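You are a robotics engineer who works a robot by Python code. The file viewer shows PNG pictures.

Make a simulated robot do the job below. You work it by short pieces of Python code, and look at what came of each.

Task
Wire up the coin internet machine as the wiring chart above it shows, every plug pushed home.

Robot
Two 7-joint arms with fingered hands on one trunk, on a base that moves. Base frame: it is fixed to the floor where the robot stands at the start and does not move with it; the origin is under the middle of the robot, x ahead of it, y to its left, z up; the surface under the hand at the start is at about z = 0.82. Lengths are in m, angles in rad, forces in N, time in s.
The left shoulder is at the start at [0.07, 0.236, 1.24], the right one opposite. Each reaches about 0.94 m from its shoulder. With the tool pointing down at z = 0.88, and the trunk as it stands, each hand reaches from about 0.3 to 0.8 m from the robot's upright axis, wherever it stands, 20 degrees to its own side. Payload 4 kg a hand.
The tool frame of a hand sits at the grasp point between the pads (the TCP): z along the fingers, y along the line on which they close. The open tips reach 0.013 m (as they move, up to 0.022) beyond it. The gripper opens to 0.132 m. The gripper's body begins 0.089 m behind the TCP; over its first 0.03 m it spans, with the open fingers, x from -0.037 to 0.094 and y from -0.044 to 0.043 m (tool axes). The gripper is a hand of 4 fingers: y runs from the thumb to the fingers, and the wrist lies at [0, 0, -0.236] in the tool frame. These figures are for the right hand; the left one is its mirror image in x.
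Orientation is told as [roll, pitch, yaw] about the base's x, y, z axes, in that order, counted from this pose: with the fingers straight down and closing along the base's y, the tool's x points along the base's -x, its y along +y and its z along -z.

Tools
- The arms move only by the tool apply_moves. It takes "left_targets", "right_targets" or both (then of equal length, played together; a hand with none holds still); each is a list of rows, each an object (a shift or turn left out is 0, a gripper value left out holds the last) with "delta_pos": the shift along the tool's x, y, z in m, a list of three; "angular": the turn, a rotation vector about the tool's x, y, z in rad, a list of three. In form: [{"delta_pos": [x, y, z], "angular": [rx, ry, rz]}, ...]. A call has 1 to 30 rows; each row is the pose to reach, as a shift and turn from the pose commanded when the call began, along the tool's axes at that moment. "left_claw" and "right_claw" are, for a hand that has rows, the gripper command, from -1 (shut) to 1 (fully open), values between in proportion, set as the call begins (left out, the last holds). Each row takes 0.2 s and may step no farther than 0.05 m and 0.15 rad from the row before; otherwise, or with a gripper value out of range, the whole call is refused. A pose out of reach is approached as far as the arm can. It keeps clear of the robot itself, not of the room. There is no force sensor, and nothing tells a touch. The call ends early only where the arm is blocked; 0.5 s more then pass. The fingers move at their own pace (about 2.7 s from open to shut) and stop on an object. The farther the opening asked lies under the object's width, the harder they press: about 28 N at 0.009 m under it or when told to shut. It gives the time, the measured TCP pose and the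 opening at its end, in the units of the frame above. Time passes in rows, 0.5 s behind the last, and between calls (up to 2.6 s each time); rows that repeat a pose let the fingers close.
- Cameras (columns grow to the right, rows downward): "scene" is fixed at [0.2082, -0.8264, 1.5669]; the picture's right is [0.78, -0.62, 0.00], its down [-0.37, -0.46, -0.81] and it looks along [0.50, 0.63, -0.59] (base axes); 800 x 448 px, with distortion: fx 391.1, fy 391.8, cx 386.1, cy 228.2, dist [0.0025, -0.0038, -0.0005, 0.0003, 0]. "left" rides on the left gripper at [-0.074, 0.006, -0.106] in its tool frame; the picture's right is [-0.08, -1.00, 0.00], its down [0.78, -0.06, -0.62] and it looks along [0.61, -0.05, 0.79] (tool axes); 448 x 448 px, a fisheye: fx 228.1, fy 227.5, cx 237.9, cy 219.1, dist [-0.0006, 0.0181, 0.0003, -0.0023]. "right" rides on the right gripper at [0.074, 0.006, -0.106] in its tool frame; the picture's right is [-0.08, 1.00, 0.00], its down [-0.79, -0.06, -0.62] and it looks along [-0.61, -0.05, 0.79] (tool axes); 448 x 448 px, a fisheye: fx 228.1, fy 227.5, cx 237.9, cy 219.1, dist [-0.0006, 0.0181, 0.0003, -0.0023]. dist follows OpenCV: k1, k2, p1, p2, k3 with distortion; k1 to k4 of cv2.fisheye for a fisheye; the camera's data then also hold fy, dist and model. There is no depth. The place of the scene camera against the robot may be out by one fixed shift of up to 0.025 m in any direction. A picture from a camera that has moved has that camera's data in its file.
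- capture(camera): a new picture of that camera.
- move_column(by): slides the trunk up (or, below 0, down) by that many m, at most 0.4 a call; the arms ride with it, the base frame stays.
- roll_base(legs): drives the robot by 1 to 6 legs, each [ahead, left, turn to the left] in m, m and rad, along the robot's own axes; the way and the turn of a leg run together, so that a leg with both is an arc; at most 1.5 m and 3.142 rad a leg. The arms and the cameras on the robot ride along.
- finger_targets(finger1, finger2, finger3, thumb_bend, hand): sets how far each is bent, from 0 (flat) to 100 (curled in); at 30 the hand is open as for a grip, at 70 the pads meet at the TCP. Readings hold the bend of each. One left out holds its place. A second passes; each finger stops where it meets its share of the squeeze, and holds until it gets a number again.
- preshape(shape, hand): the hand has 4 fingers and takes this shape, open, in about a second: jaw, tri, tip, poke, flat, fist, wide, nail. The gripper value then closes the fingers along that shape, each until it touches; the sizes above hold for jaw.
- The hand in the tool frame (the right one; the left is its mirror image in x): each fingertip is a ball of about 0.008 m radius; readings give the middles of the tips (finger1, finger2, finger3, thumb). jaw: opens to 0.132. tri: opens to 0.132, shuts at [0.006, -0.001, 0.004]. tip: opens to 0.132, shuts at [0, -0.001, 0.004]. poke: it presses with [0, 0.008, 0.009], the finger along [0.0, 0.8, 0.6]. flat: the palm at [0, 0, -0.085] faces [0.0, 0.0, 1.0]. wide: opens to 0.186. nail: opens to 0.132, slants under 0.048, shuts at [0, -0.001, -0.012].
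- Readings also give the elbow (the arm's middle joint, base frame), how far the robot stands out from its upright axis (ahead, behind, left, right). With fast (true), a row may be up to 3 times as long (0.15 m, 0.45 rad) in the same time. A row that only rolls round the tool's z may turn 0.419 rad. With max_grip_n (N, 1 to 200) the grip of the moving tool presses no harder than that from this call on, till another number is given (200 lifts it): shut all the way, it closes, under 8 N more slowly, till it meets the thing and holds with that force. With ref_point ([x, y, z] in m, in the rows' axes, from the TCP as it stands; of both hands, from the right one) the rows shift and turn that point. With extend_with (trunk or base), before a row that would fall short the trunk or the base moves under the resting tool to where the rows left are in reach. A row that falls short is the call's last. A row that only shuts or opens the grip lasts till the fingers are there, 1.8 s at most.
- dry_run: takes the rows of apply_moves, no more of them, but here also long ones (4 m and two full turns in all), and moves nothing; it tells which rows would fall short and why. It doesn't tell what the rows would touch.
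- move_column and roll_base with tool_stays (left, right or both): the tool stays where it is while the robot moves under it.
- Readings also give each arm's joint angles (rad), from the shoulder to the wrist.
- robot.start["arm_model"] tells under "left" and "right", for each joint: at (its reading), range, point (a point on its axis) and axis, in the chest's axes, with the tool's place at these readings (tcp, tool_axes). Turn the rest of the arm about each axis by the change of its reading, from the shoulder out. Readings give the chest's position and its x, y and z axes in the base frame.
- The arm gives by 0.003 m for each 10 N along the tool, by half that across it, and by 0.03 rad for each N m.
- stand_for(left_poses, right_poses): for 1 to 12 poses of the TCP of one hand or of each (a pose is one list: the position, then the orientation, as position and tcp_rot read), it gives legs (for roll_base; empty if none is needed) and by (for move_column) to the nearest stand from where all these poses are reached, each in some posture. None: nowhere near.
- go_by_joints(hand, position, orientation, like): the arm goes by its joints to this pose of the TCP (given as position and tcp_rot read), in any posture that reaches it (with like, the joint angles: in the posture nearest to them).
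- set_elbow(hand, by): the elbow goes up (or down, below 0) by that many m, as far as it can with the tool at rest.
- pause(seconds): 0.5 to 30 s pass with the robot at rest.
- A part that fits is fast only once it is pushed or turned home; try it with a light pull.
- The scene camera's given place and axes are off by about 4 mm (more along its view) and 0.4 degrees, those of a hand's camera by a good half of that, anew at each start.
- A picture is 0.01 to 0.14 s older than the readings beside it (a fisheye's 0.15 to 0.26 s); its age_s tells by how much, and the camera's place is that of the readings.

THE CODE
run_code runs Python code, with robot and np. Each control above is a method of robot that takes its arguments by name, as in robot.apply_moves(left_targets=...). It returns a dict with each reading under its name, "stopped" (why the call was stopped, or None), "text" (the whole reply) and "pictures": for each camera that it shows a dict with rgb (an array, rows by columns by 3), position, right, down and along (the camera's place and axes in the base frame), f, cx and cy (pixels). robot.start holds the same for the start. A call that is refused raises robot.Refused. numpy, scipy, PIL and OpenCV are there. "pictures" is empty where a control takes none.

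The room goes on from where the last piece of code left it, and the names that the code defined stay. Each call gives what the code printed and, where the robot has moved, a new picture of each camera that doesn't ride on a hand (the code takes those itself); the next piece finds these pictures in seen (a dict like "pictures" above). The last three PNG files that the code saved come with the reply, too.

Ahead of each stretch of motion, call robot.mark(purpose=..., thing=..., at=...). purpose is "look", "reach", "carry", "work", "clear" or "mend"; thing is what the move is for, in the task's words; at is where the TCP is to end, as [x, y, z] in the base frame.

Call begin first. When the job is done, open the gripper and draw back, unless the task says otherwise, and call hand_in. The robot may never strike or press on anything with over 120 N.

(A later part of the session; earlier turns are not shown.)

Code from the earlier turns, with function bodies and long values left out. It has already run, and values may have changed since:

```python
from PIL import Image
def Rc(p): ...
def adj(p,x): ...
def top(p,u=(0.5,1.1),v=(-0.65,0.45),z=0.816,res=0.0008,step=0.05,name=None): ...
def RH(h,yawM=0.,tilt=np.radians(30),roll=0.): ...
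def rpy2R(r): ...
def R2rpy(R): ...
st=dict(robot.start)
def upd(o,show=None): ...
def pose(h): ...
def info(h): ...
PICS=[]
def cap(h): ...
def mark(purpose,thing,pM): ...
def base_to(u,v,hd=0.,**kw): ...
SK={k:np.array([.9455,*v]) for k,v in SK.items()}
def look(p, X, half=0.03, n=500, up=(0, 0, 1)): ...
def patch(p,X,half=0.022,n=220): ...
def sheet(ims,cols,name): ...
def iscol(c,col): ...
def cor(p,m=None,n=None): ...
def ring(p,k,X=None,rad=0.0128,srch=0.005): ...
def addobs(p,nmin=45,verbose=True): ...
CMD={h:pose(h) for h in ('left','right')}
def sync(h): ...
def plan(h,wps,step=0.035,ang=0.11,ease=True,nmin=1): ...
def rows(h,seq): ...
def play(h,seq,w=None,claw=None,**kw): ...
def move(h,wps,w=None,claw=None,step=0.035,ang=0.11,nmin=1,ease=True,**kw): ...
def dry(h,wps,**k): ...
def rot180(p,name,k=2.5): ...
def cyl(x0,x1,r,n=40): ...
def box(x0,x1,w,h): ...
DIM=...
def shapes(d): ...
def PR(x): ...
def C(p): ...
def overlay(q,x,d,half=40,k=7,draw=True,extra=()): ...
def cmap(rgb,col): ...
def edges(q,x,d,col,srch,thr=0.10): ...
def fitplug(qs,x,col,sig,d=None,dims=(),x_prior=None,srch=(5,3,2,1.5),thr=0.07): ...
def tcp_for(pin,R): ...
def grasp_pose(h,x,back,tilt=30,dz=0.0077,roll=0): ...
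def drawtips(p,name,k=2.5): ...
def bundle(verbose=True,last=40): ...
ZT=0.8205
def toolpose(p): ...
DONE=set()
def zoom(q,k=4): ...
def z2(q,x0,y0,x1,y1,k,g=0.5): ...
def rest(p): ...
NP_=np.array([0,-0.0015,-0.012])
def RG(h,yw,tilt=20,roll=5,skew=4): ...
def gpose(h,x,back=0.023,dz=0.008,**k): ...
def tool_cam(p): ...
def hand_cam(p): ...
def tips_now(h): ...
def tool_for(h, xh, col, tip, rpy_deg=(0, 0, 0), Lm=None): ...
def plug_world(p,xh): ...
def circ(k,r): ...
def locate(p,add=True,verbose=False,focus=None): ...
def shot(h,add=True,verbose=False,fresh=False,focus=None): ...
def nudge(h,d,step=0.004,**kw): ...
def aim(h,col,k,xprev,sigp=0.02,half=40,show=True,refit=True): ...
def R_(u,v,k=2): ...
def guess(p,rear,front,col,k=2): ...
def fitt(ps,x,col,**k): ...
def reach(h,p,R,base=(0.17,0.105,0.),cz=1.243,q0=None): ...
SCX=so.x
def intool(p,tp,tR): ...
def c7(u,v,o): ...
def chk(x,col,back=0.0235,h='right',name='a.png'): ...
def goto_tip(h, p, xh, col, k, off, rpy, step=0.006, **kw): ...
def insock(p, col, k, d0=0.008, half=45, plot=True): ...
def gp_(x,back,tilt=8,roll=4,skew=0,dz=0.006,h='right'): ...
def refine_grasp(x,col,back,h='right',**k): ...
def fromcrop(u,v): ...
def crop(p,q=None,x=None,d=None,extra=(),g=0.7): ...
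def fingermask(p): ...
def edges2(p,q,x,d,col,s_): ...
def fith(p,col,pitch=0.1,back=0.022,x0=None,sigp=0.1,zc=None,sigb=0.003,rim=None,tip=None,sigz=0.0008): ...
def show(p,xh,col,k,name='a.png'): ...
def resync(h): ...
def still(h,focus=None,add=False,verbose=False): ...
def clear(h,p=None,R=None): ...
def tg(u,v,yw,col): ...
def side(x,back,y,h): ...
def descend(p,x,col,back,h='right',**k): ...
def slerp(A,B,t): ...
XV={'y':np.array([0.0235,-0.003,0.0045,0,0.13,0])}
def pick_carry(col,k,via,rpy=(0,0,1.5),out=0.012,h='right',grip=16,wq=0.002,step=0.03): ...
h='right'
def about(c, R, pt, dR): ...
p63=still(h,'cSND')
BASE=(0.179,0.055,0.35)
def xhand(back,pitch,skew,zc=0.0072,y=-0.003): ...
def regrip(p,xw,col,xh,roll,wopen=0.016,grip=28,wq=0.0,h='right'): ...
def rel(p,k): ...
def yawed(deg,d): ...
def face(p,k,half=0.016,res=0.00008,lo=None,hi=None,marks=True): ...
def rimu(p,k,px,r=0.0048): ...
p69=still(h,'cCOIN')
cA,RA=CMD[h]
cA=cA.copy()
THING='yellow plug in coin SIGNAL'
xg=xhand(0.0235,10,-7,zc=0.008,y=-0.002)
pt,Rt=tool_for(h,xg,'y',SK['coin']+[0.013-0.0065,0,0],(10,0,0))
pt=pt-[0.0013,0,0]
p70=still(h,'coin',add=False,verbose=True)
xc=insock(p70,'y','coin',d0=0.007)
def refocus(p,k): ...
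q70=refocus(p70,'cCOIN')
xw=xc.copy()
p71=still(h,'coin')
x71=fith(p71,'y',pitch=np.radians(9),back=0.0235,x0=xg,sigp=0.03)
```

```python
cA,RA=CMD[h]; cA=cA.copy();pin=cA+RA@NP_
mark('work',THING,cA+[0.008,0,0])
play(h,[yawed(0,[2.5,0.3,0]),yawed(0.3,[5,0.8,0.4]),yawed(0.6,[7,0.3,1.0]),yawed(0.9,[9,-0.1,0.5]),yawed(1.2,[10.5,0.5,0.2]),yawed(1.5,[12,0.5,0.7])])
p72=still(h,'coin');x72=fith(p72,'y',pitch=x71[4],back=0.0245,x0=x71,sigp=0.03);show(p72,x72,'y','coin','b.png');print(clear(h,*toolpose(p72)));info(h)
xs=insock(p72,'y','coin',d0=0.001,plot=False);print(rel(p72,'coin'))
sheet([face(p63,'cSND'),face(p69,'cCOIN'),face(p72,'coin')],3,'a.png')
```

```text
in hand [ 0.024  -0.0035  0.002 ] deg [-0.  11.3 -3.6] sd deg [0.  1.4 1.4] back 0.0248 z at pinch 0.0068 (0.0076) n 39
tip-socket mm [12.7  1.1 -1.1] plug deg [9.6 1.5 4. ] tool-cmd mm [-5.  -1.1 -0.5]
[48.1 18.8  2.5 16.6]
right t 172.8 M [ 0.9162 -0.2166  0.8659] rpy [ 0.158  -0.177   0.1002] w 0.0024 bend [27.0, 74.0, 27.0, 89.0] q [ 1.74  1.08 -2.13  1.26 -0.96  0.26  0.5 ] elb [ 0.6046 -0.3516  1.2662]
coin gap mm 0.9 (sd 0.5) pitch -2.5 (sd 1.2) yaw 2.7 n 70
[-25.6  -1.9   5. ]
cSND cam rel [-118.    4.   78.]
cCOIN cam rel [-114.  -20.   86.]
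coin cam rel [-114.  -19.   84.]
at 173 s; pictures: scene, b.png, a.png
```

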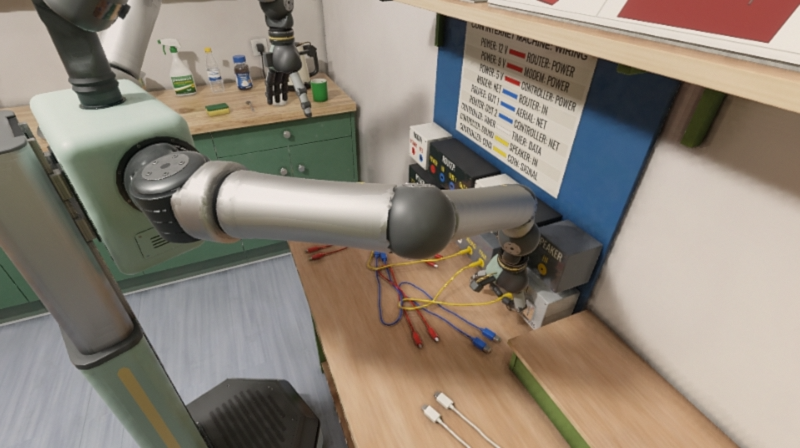

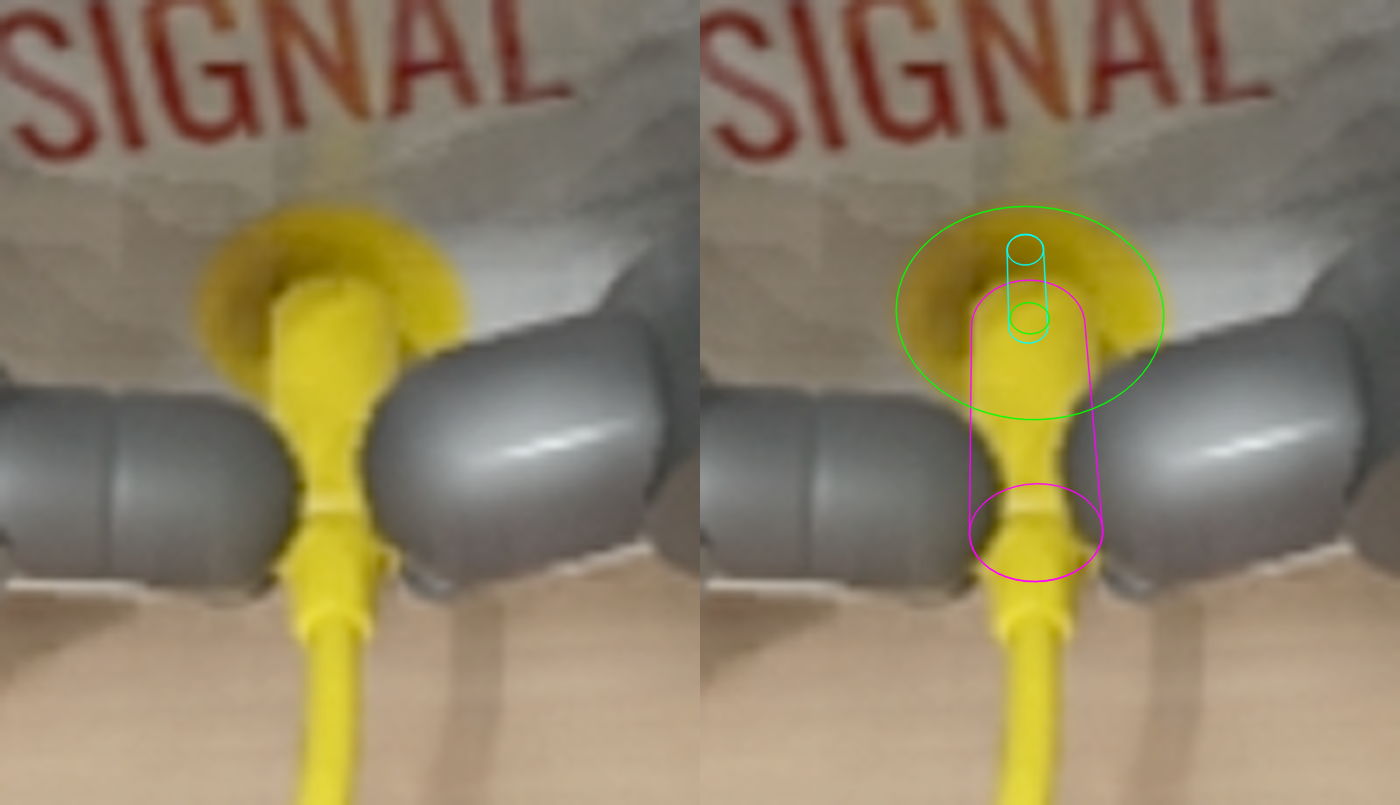

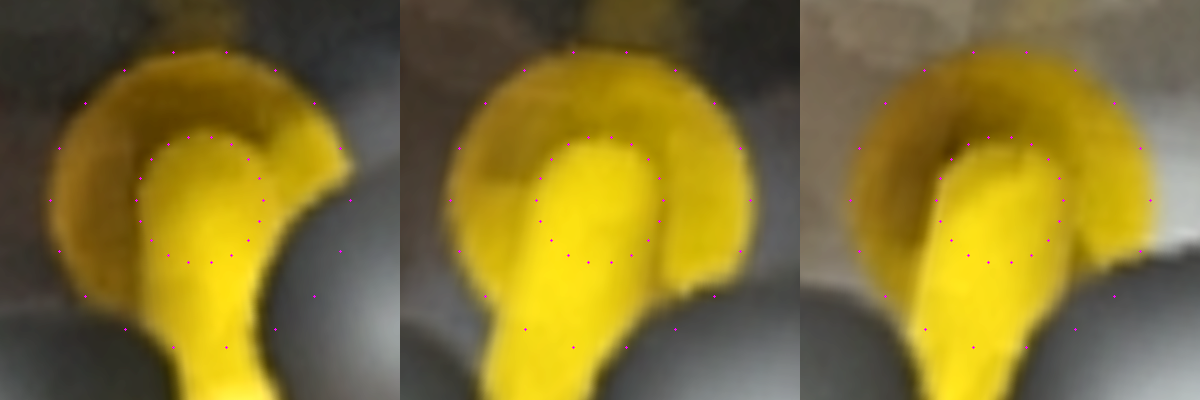

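```python
play(h,[yawed(2,[13,1.5,0.5]),yawed(2.5,[14.2,2.0,1.0]),yawed(2.5,[15,1.7,0.6])])
p73=still(h,'coin');x73=fith(p73,'y',pitch=x72[4],back=0.0245,x0=x72,sigp=0.03);show(p73,x73,'y','coin','b.png');print(clear(h,*toolpose(p73)));info(h)
xs=insock(p73,'y','coin',d0=0.001,plot=False);print(rel(p73,'coin'))
sheet([face(p63,'cSND'),face(p69,'cCOIN'),face(p73,'coin')],3,'a.png')
```

```text
in hand [ 0.0233 -0.0041  0.0028] deg [-0.  10.6 -4.6] sd deg [0.  1.  0.8] back 0.0239 z at pinch 0.0072 (0.0076) n 41
tip-socket mm [12.   0.7 -0.7] plug deg [9.8 1.1 3.9] tool-cmd mm [-8.  -2.3 -0.6]
[49.3 18.8  3.8 16.3]
right t 174.0 M [ 0.9163 -0.2166  0.8658] rpy [ 0.158  -0.175   0.1172] w 0.0023 bend [27.0, 74.0, 27.0, 89.0] q [ 1.74  1.07 -2.13  1.25 -0.96  0.27  0.48] elb [ 0.6071 -0.3474  1.2632]
coin gap mm 1.0 (sd 0.5) pitch -1.3 (sd 1.1) yaw 2.9 n 68
[-25.5  -1.8   4.9]
cSND cam rel [-118.    4.   78.]
cCOIN cam rel [-114.  -20.   86.]
coin cam rel [-114.  -20.   84.]
at 174 s; pictures: scene, b.png, a.png
```

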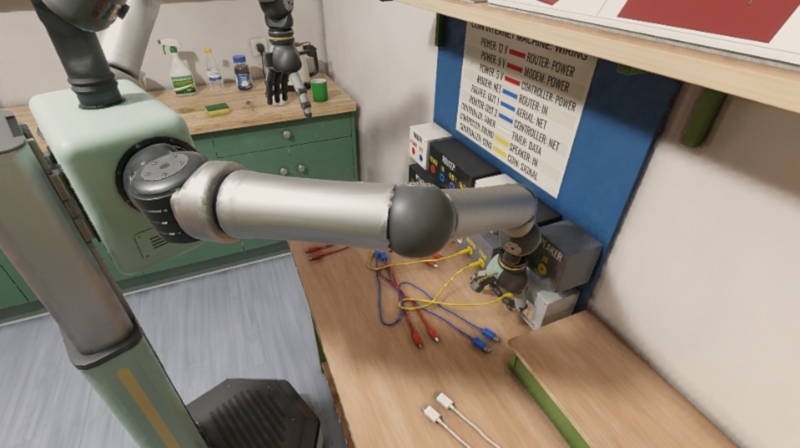

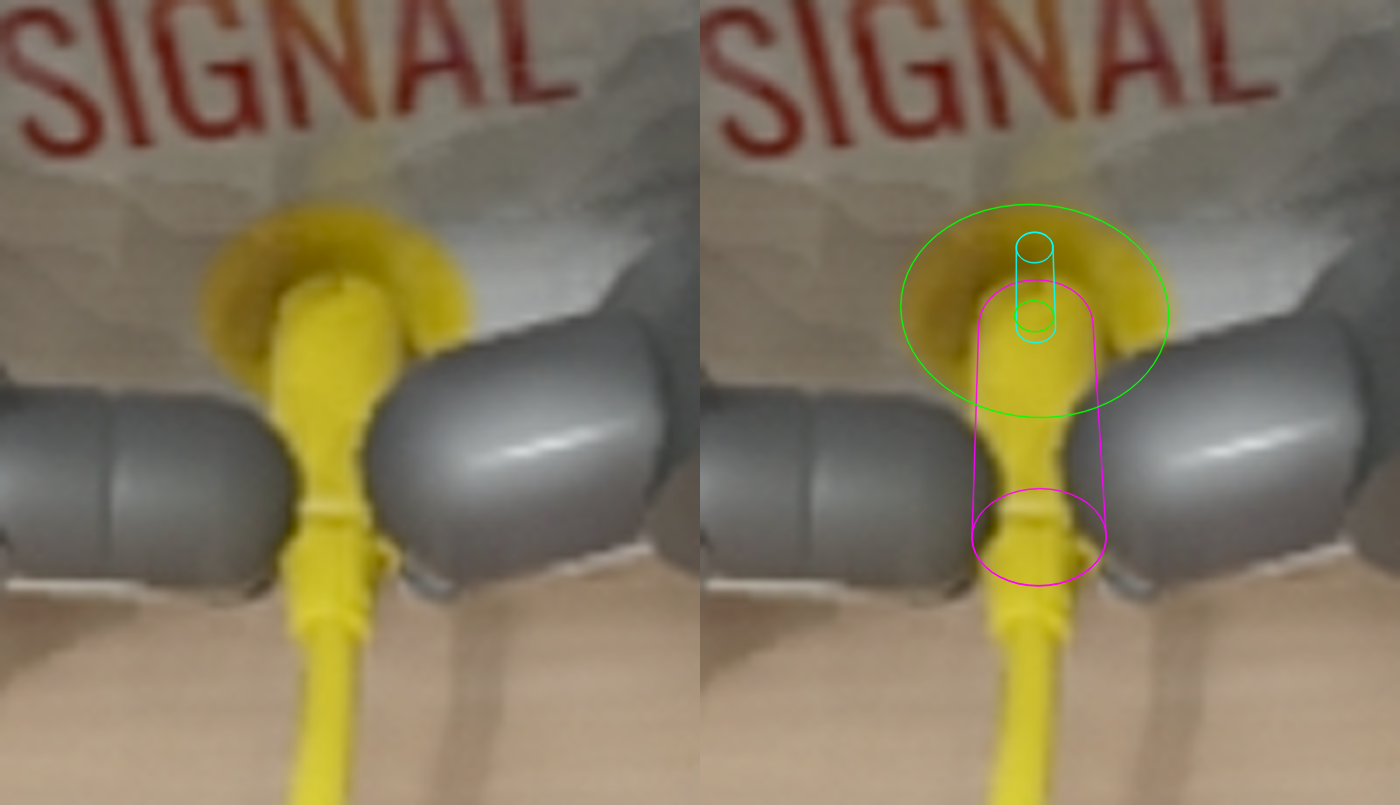

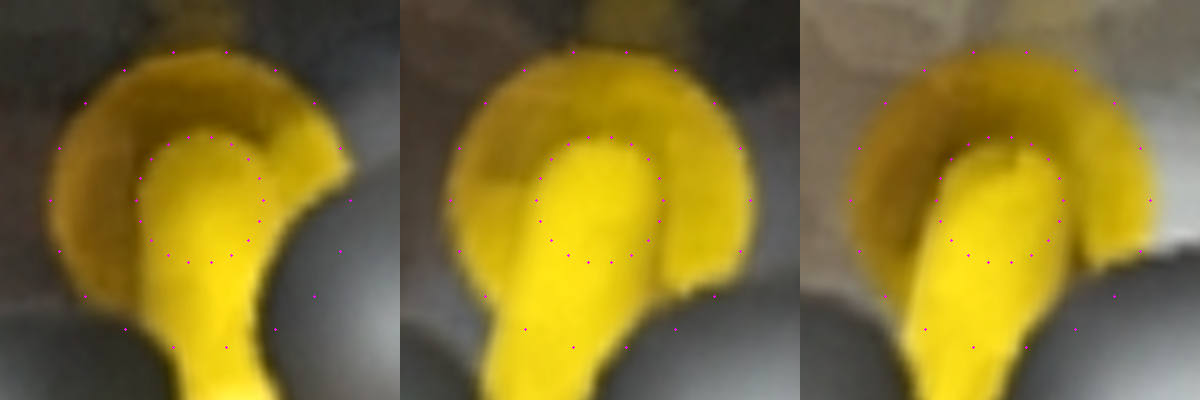

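```python
play(h,[yawed(2.5,[10.5,1.0,0.5]),yawed(2.5,[5.2,0.3,0.3])])
p74=still(h,'coin');x74=fith(p74,'y',pitch=x72[4],back=0.0245,x0=x73,sigp=0.03);show(p74,x74,'y','coin','b.png');info(h)
xs=insock(p74,'y','coin',d0=0.001,plot=False);print(rel(p74,'coin'))
sheet([face(p63,'cSND'),face(p69,'cCOIN'),face(p74,'coin')],3,'a.png')
sc=adj(cap('scene'),SCX)
top(sc,u=(0.48,0.96),v=(-0.62,0.40),z=ZT+0.004,res=0.0008,name='c.png');
```

```text
in hand [ 0.023  -0.0043  0.0024] deg [-0.  11.5 -4.2] sd deg [0.  1.  0.7] back 0.0237 z at pinch 0.0071 (0.0076) n 40
tip-socket mm [11.4  1.1 -0.5] plug deg [9.8 1.5 4.5] tool-cmd mm [ 1.5 -0.6  0.2]
right t 175.4 M [ 0.916  -0.2164  0.8662] rpy [ 0.161  -0.183   0.1192] w 0.0019 bend [27.0, 74.0, 27.0, 89.0] q [ 1.74  1.09 -2.13  1.28 -0.96  0.25  0.48] elb [ 0.6001 -0.351   1.2658]
coin gap mm 1.3 (sd 0.5) pitch -0.9 (sd 1.1) yaw 2.5 n 68
[-25.9  -1.6   5.4]
cSND cam rel [-118.    4.   78.]
cCOIN cam rel [-114.  -20.   86.]
coin cam rel [-115.  -20.   84.]
at 175 s; pictures: scene, b.png, a.png, c.png
```

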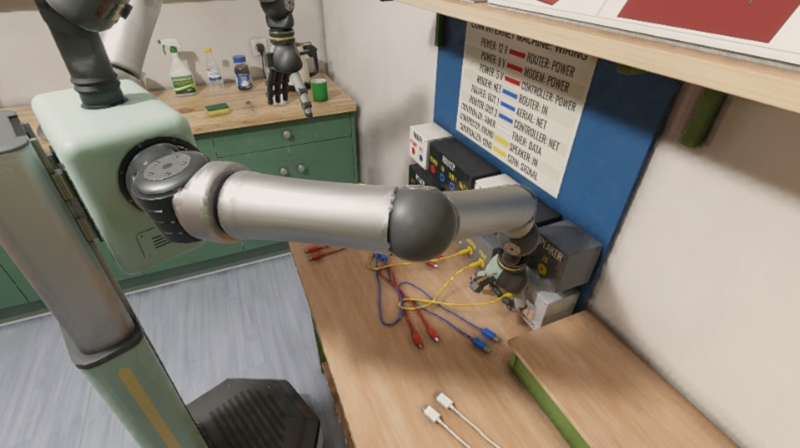

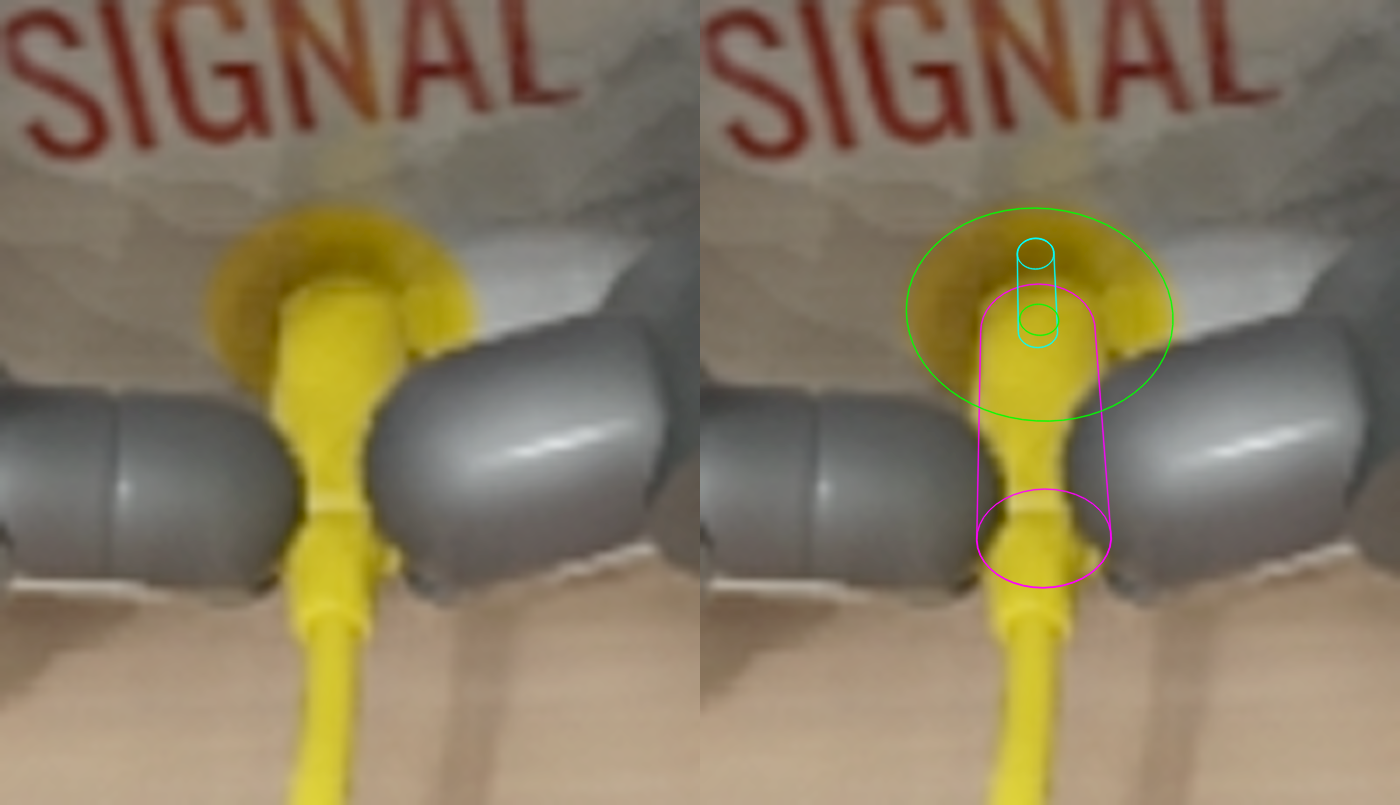

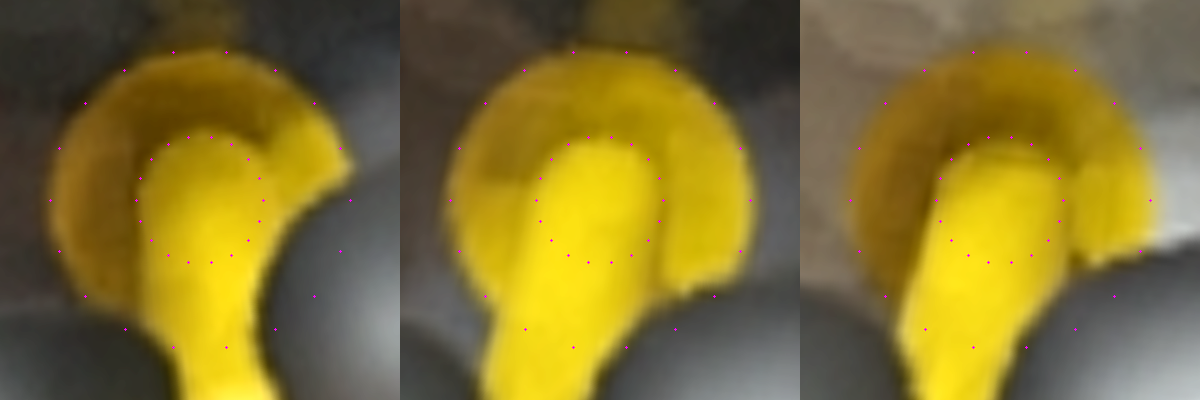

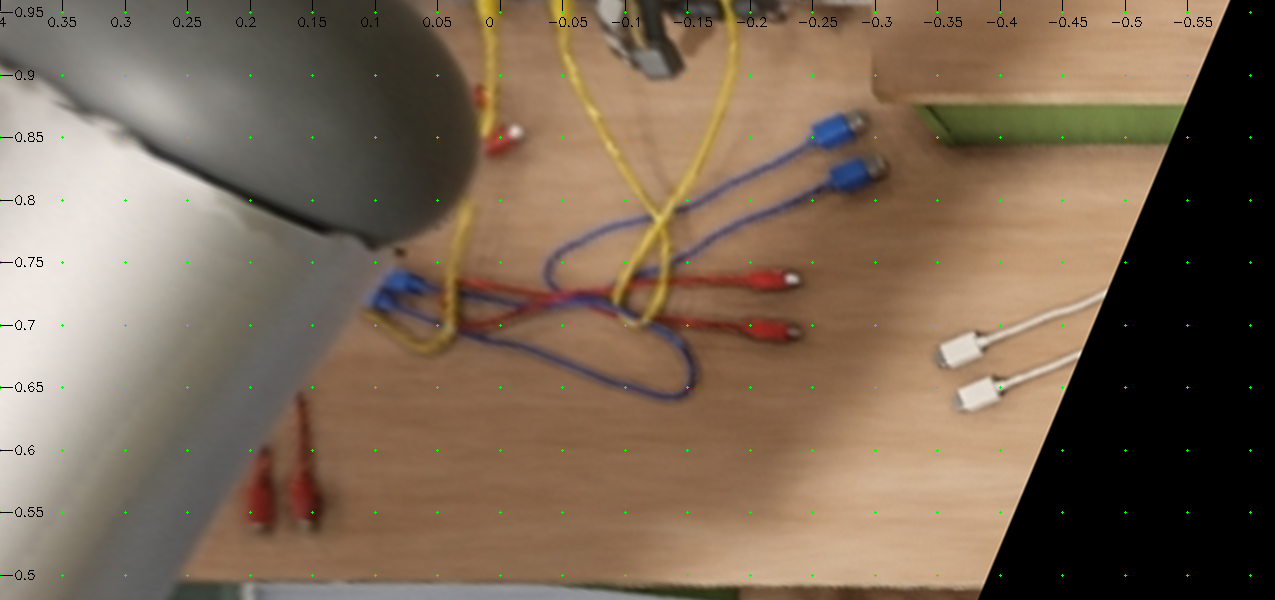

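```python
print(st['chest position'])
XV['w']=xhand(0.0245,8,0,zc=0.0075,y=-0.002)
for cz in (1.243,1.30,1.36):
    print('cz',cz)
    for k in ('timer','spk','cTIM','aer'):
        pt,Rt=tool_for(h,xhand(0.0245,10,-6),'w',SK[k]+[0.009,0,0],(0,0,0))
        print(k,reach(h,pt,Rt,BASE,cz))
    g,Rg=gp_(tg(0.684,-0.358,112,'w'),0.024)
    print('pick',reach(h,g,Rg,BASE,cz,q0=[1.5,1.1,-1.9,1.8,-1,0,-1.2]))
```

```text
[0.1924, 0.0037, 1.2493]
cz 1.243
timer (array([ 1.96,  0.93, -2.03,  1.31, -1.36,  0.15,  0.61]), np.float64(0.0), np.float64(0.1), array([ 0.62, -0.31,  1.32]))
spk (array([ 1.96,  1.08, -2.  ,  1.19, -1.41,  0.12,  0.34]), np.float64(0.0), np.float64(0.06), array([ 0.59, -0.36,  1.3 ]))
cTIM (array([ 1.58,  0.53, -1.85,  1.09, -1.22, -0.01,  0.83]), np.float64(0.0), np.float64(0.24), array([ 0.67, -0.18,  1.24]))
aer (array([ 1.94,  0.7 , -2.05,  1.29, -1.32,  0.2 ,  0.81]), np.float64(0.0), np.float64(0.15), array([ 0.64, -0.24,  1.33]))
pick (array([ 0.85,  1.57, -1.24,  1.56, -1.26,  0.14, -1.61]), np.float64(0.0), np.float64(0.21), array([ 0.47, -0.46,  1.23]))
cz 1.3
timer (array([ 1.79,  0.95, -1.92,  1.3 , -1.31,  0.06,  0.6 ]), np.float64(0.0), np.float64(0.16), array([ 0.62, -0.32,  1.34]))
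spk (array([ 1.77,  1.11, -1.87,  1.2 , -1.33,  0.05,  0.34]), np.float64(0.0), np.float64(0.13), array([ 0.59, -0.36,  1.33]))
cTIM (array([ 1.42,  0.5 , -1.74,  0.99, -1.19, -0.11,  0.74]), np.float64(0.0), np.float64(0.28), array([ 0.67, -0.17,  1.25]))
aer (array([ 1.79,  0.73, -1.96,  1.28, -1.28,  0.09,  0.8 ]), np.float64(0.0), np.float64(0.19), array([ 0.65, -0.25,  1.35]))
pick (array([ 0.83,  1.49, -1.36,  1.47, -1.12,  0.13, -1.63]), np.float64(0.0), np.float64(0.34), array([ 0.48, -0.45,  1.27]))
cz 1.36
timer (array([ 1.6 ,  0.95, -1.81,  1.26, -1.24, -0.03,  0.56]), np.float64(0.0), np.float64(0.22), array([ 0.63, -0.32,  1.36]))
spk (array([ 1.56,  1.11, -1.74,  1.16, -1.25, -0.  ,  0.31]), np.float64(0.0), np.float64(0.22), array([ 0.6 , -0.36,  1.35]))
cTIM (array([ 1.25,  0.45, -1.57,  0.82, -1.14, -0.22,  0.57]), np.float64(0.0), np.float64(0.33), array([ 0.66, -0.15,  1.26]))
aer (array([ 1.63,  0.73, -1.86,  1.23, -1.23, -0.01,  0.76]), np.float64(0.0), np.float64(0.23), array([ 0.66, -0.24,  1.37]))
pick (array([ 0.74,  1.39, -1.39,  1.34, -1.  ,  0.14, -1.66]), np.float64(0.0), np.float64(0.46), array([ 0.5 , -0.44,  1.3 ]))
at 175 s; pictures: none, as the robot has not moved
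```

```python
cA,RA=CMD[h]; cA=cA.copy()
mark('clear',THING,cA+[-0.01,0,0.03])
play(h,[(cA+[0.0005,0,0],RA)],w=0.018)
DONE.add('coin')
THING='white cable plug'
xw1=tg(0.675,-0.355,111,'w')
F2=np.array([0,0.0497,0.0051])
def sweep_pose(x,back,y,hh,tilt=8,roll=-4):
    R=RH('right',x[5],np.radians(tilt),np.radians(roll));return side(x,back,y,hh)-R@F2,R
g,Rg=sweep_pose(xw1,0.022,0.019,0.04)
move(h,[(cA+[-0.004,0,0.02],None)],step=0.012,ease=False)
mark('reach',THING,g)
move(h,[(np.array([0.87,-0.225,0.915]),slerp(RA,Rg,0.12)),(np.array([0.77,-0.30,0.925]),slerp(RA,Rg,0.6)),(g+[0.005,0.003,0.025],slerp(RA,Rg,0.97)),(g,Rg)],w=0.085,step=0.035,ang=0.13)
p75=still(h);rot180(p75,'a.png',2);info(h)
```

```text
right t 182.3 M [ 0.7119 -0.365   0.8679] rpy [-0.071  -0.14    1.9562] w 0.0847 bend [1.0, 44.0, 2.0, 45.0] q [ 1.87  1.71 -2.04  1.69 -1.34  0.08 -1.61] elb [ 0.4332 -0.4745  1.2324]
at 182 s; pictures: scene, a.png
```

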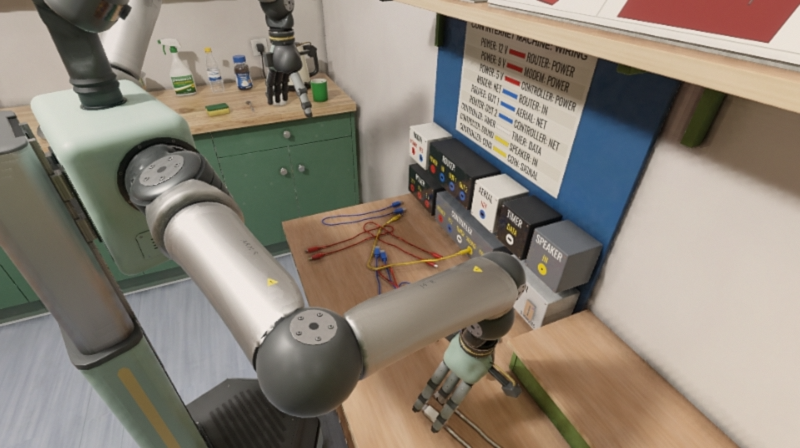

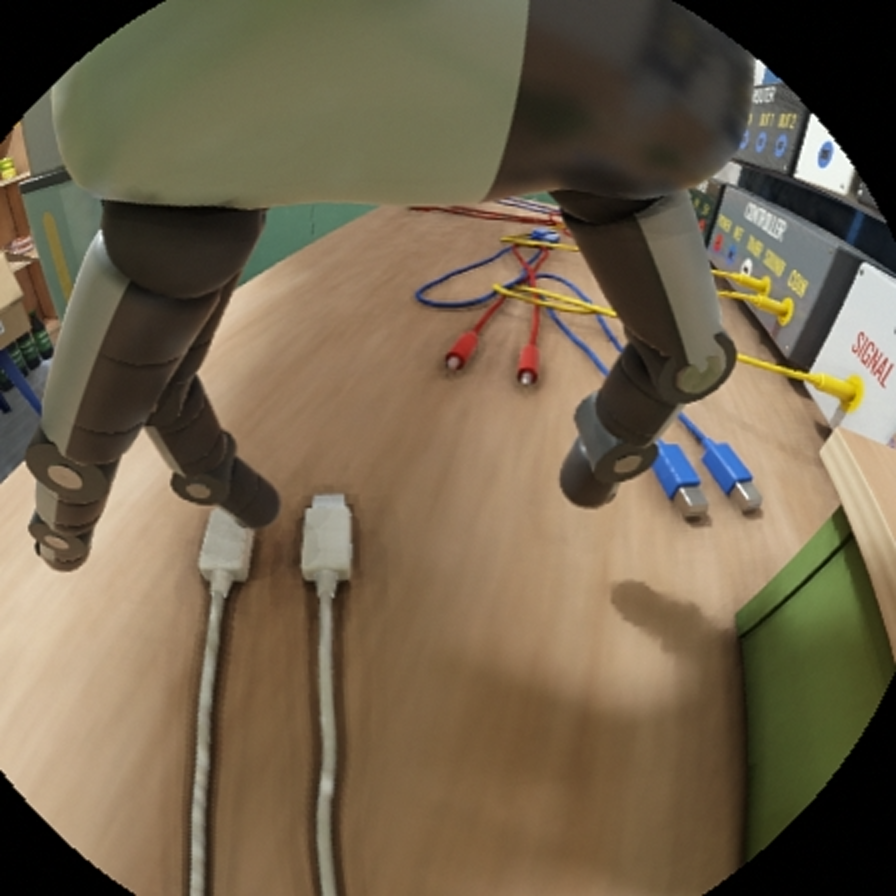

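```python
xa=guess(p75,(327,574),(328,512),'w');xb=guess(p75,(222,574),(234,515),'w')
xa,dw=fitplug([C(p75)],xa,'w',[.004,.004,.0003,0.01,.005,.2],x_prior=np.r_[xa[:2],ZT+0.0053,0,0,xa[5]],dims=('L','W','H'))
xb=fitt([p75],xb,'w')
sheet([overlay(C(p75),xa,dw,draw=False),overlay(C(p75),xa,dw),overlay(C(p75),xb,dw)],3,'a.png')
Image.fromarray(z2(p75,345,120,448,220,10,0.9)).save('b.png')
for k in ('coin','cCOIN','cSND'):insock(p75,'y',k,d0=0.0,plot=False)
```

```text
fit [ 0.6771 -0.3561  0.8258 -0.0011 -0.      1.9573] sd [0.0003 0.0005 0.0003 0.0095 0.005  0.0084] n [93] {'L': 0.0258, 'W': 0.0165, 'H': 0.0097}
fit [ 0.6427 -0.3682  0.8257 -0.001   0.0009  1.9647] sd [0.0003 0.0002 0.0003 0.0098 0.005  0.0127] n [53] {}
coin gap mm 1.7 (sd 1.1) pitch 0.8 (sd 1.4) yaw -0.6 n 40
cCOIN gap mm -4.3 (sd 0.6) pitch 1.7 (sd 1.4) yaw -1.2 n 30
cSND gap mm -3.5 (sd 0.7) pitch 2.5 (sd 1.4) yaw -1.6 n 32
at 182 s; pictures: a.png, b.png
```

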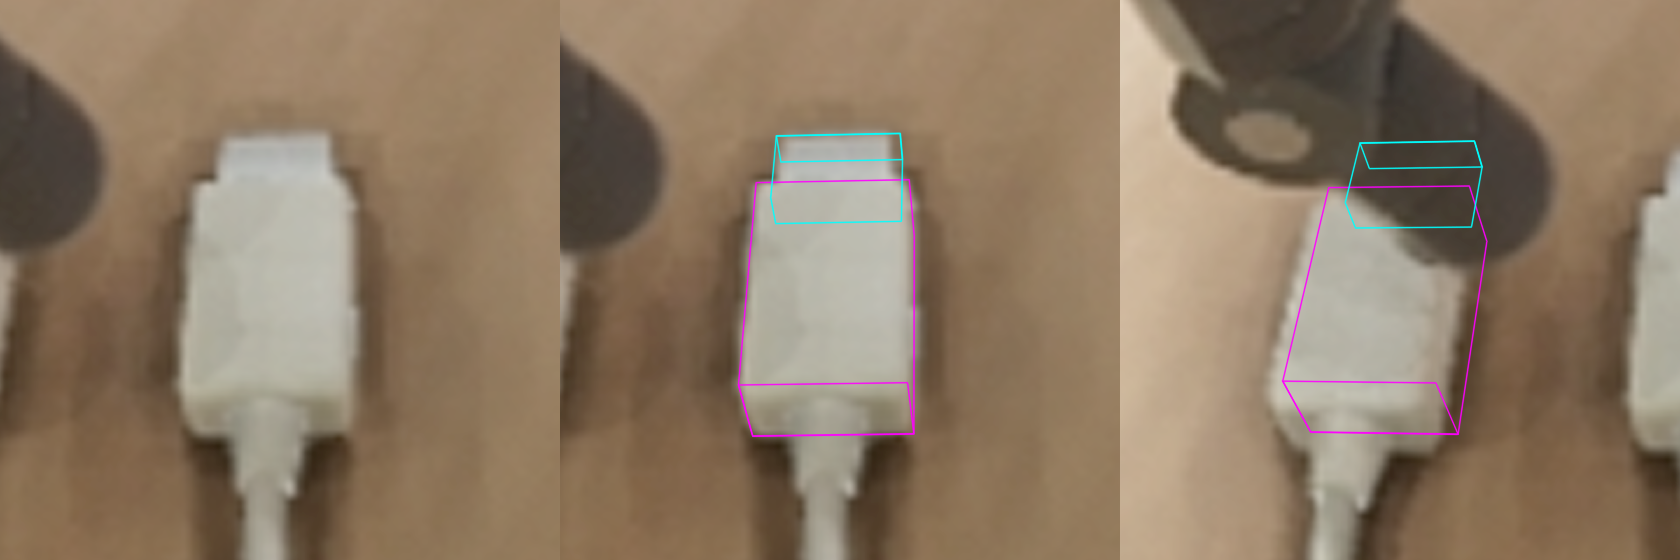

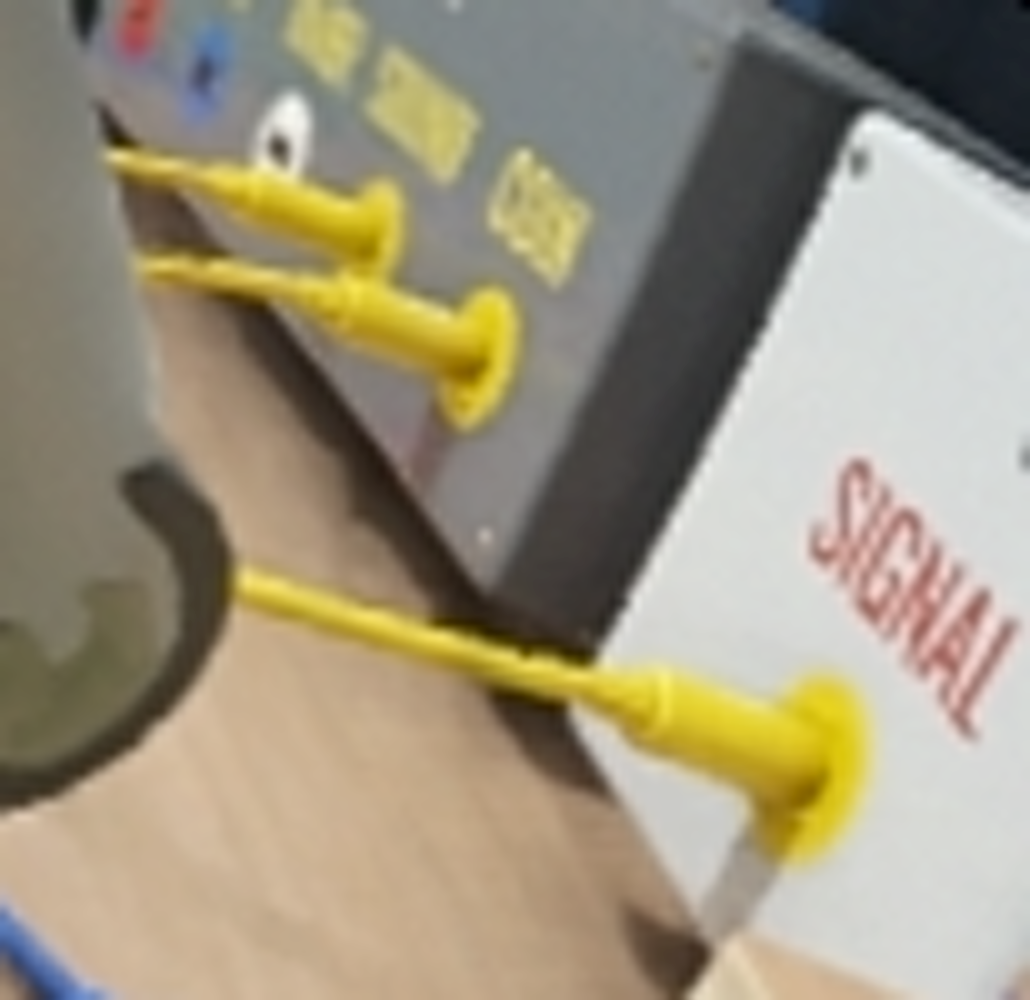

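```python
DIM['w'].update(L=0.0258,W=0.0165,H=0.0097,Wm=0.012,Lm=0.009)
off=toolpose(p75)[0]-CMD[h][0];print(off*1000, np.array(st['right_fingertips'])[1])
o2=np.r_[off[:2],0]
def sp(y,hh,back=0.017):
    g,R=sweep_pose(xa,back,y,hh);return (g-o2,R)
mark('work','white cable plug',sp(0.044,0.012)[0])
move(h,[sp(0.0183,0.022),sp(0.019,0.0125),sp(0.03,0.0115),sp(0.045,0.0115)],step=0.011)
g,Rg=gp_(xa,0.0222,skew=8);g=g-o2
mark('reach',THING,g)
move(h,[(CMD[h][0]+[0.002,0.001,0.008],None),(g+[0,0,0.02],Rg)],w=0.027,step=0.006,nmin=7)
p76=still(h);rot180(p76,'a.png',2);info(h)
```

```text
[ 1.7604  0.4185 -1.2644] [0.0002 0.0503 0.0052]
right t 186.2 M [ 0.6818 -0.3768  0.8331] rpy [ 0.067  -0.144   2.0902] w 0.0261 bend [1.0, 67.0, 4.0, 50.0] q [ 1.75  1.63 -2.07  1.63 -1.34  0.1  -1.74] elb [ 0.4569 -0.4664  1.2341]
at 186 s; pictures: scene, a.png
```

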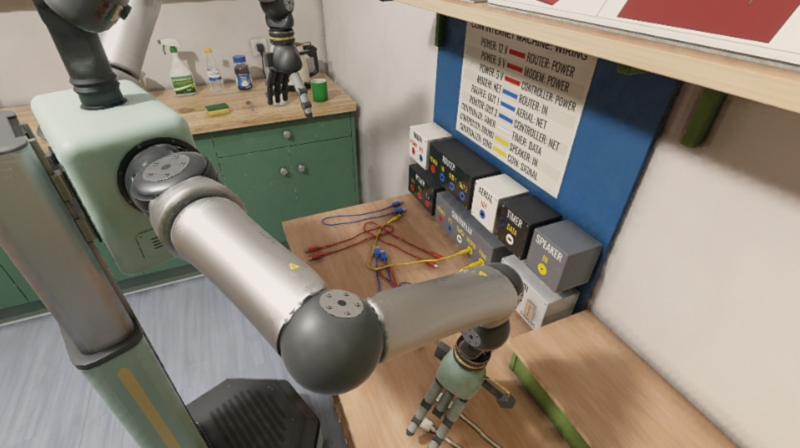

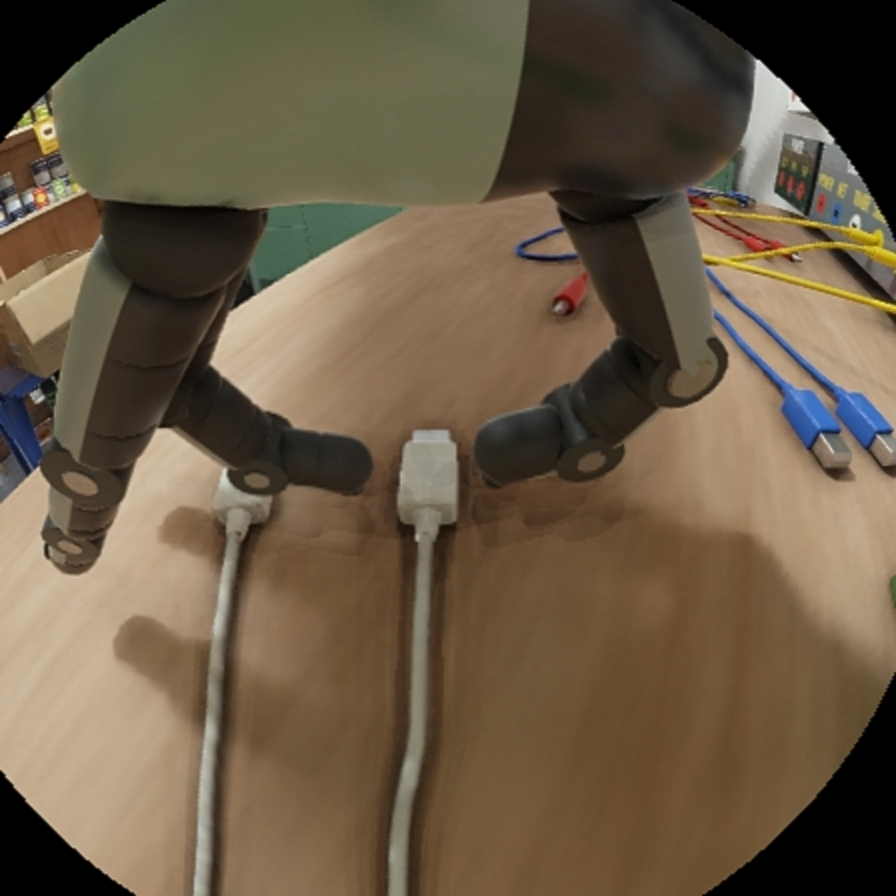

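```python
xb=fitt([p76],guess(p76,(240,515),(252,465),'w'),'w');xa=fitt([p76],xa,'w')
print('twin in target axes',(PR(xa).T@(xb[:3]-xa[:3])*1000).round(1),np.degrees(xa[5]),np.degrees(xb[5]))
p77,xa=descend(p76,xa,'w',0.0222,skew=8,roll=4)
```

```text
fit [ 0.6199 -0.3821  0.8255 -0.0002 -0.0007  2.0627] sd [0.0005 0.0003 0.0003 0.0098 0.005  0.0229] n [50] {}
fit [ 0.677  -0.3575  0.8258 -0.0076  0.0001  1.9579] sd [0.0001 0.0002 0.0003 0.008  0.0049 0.006 ] n [109] {}
twin in target axes [-1.2 62.1  0.2] 112.1782503337607 118.18123264710015
fit [ 0.677  -0.3575  0.8258 -0.0079  0.0002  1.9576] sd [0.0001 0.0002 0.0003 0.008  0.0049 0.006 ] n [109] {}
tool-cmd mm [ 1.4 -0.  -1.2]
fit [ 0.6765 -0.3573  0.8255  0.0035  0.0003  1.9603] sd [0.0001 0.0003 0.0003 0.0077 0.0049 0.0054] n [111] {}
tool-cmd mm [1.4 1.1 2.3] tips h [0.0101, 0.0087, 0.0149, 0.0091] pinch-plug (plug axes) mm [ 0.6 -0.5  3.4]
at 188 s; pictures: scene, a.png
```

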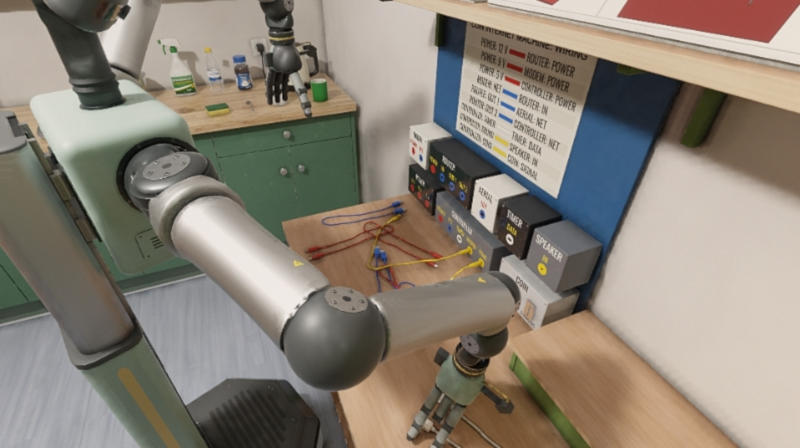

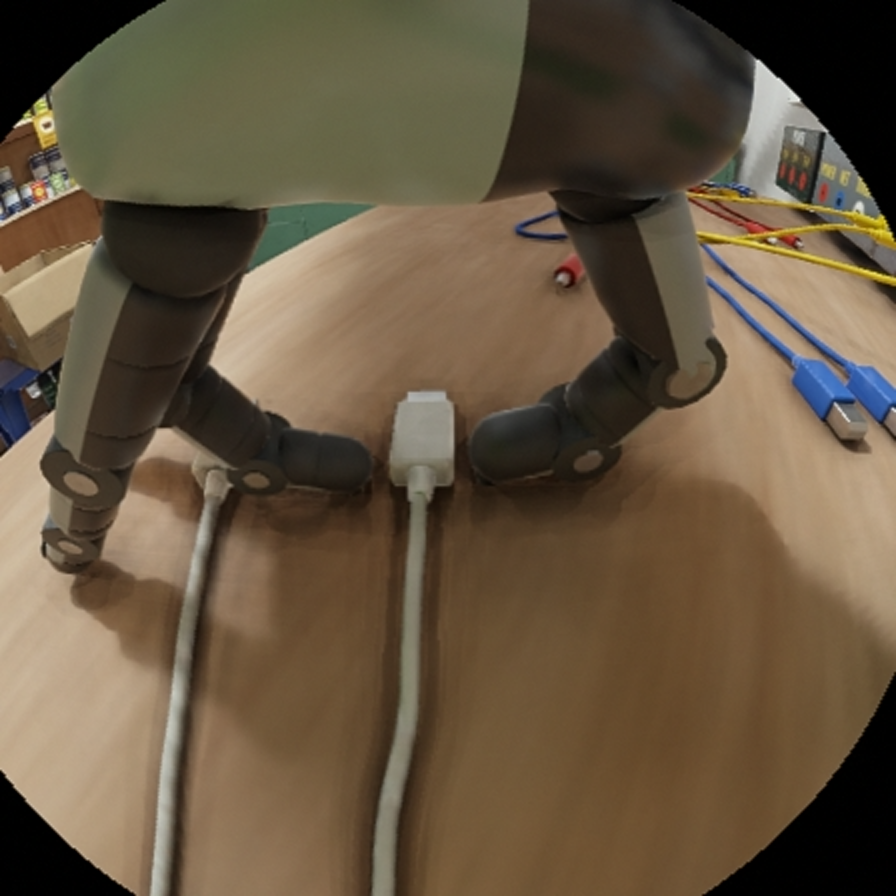

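```python
XV['w']=xhand(0.0222,8,-8,zc=0.008,y=-0.002);XV['w'][3]=np.radians(-4)
p78=pick_carry('w','timer',[(0.69,-0.372,0.88,0.05),(0.75,-0.31,0.96,0.45),(0.85,-0.205,1.0,0.92)],rpy=(0,0,0),wq=0.004)
x78=fith(p78,'w',pitch=0.14,back=0.022,x0=XV['w']);show(p78,x78,'w','timer')
```

```text
shut 0.014
lifted 0.0124
right t 195.9 M [ 0.8982 -0.1725  1.0011] rpy [ 0.05   -0.148   0.1392] w 0.011 bend [26.0, 72.0, 27.0, 55.0] q [-0.82  2.28  0.51  1.5  -1.    0.42  0.77] elb [ 0.5948 -0.3143  1.3891]
rings [('spk', 53, 0.0122)] n [ 0.0002  0.      0.0002 -0.0002 -0.0003  0.0003]
in hand [ 0.0219 -0.0038  0.0049] deg [-3.4  7.5 -2.8] sd deg [1.3 0.8 0.7] back 0.0222 z at pinch 0.0078 (0.0077) n 79
tip-socket mm [-10.9   3.7   0.3] plug deg [-0.1 -0.9  5.6] tool-cmd mm [1.2 1.4 0.1]
at 196 s; pictures: scene, b.png, a.png
```

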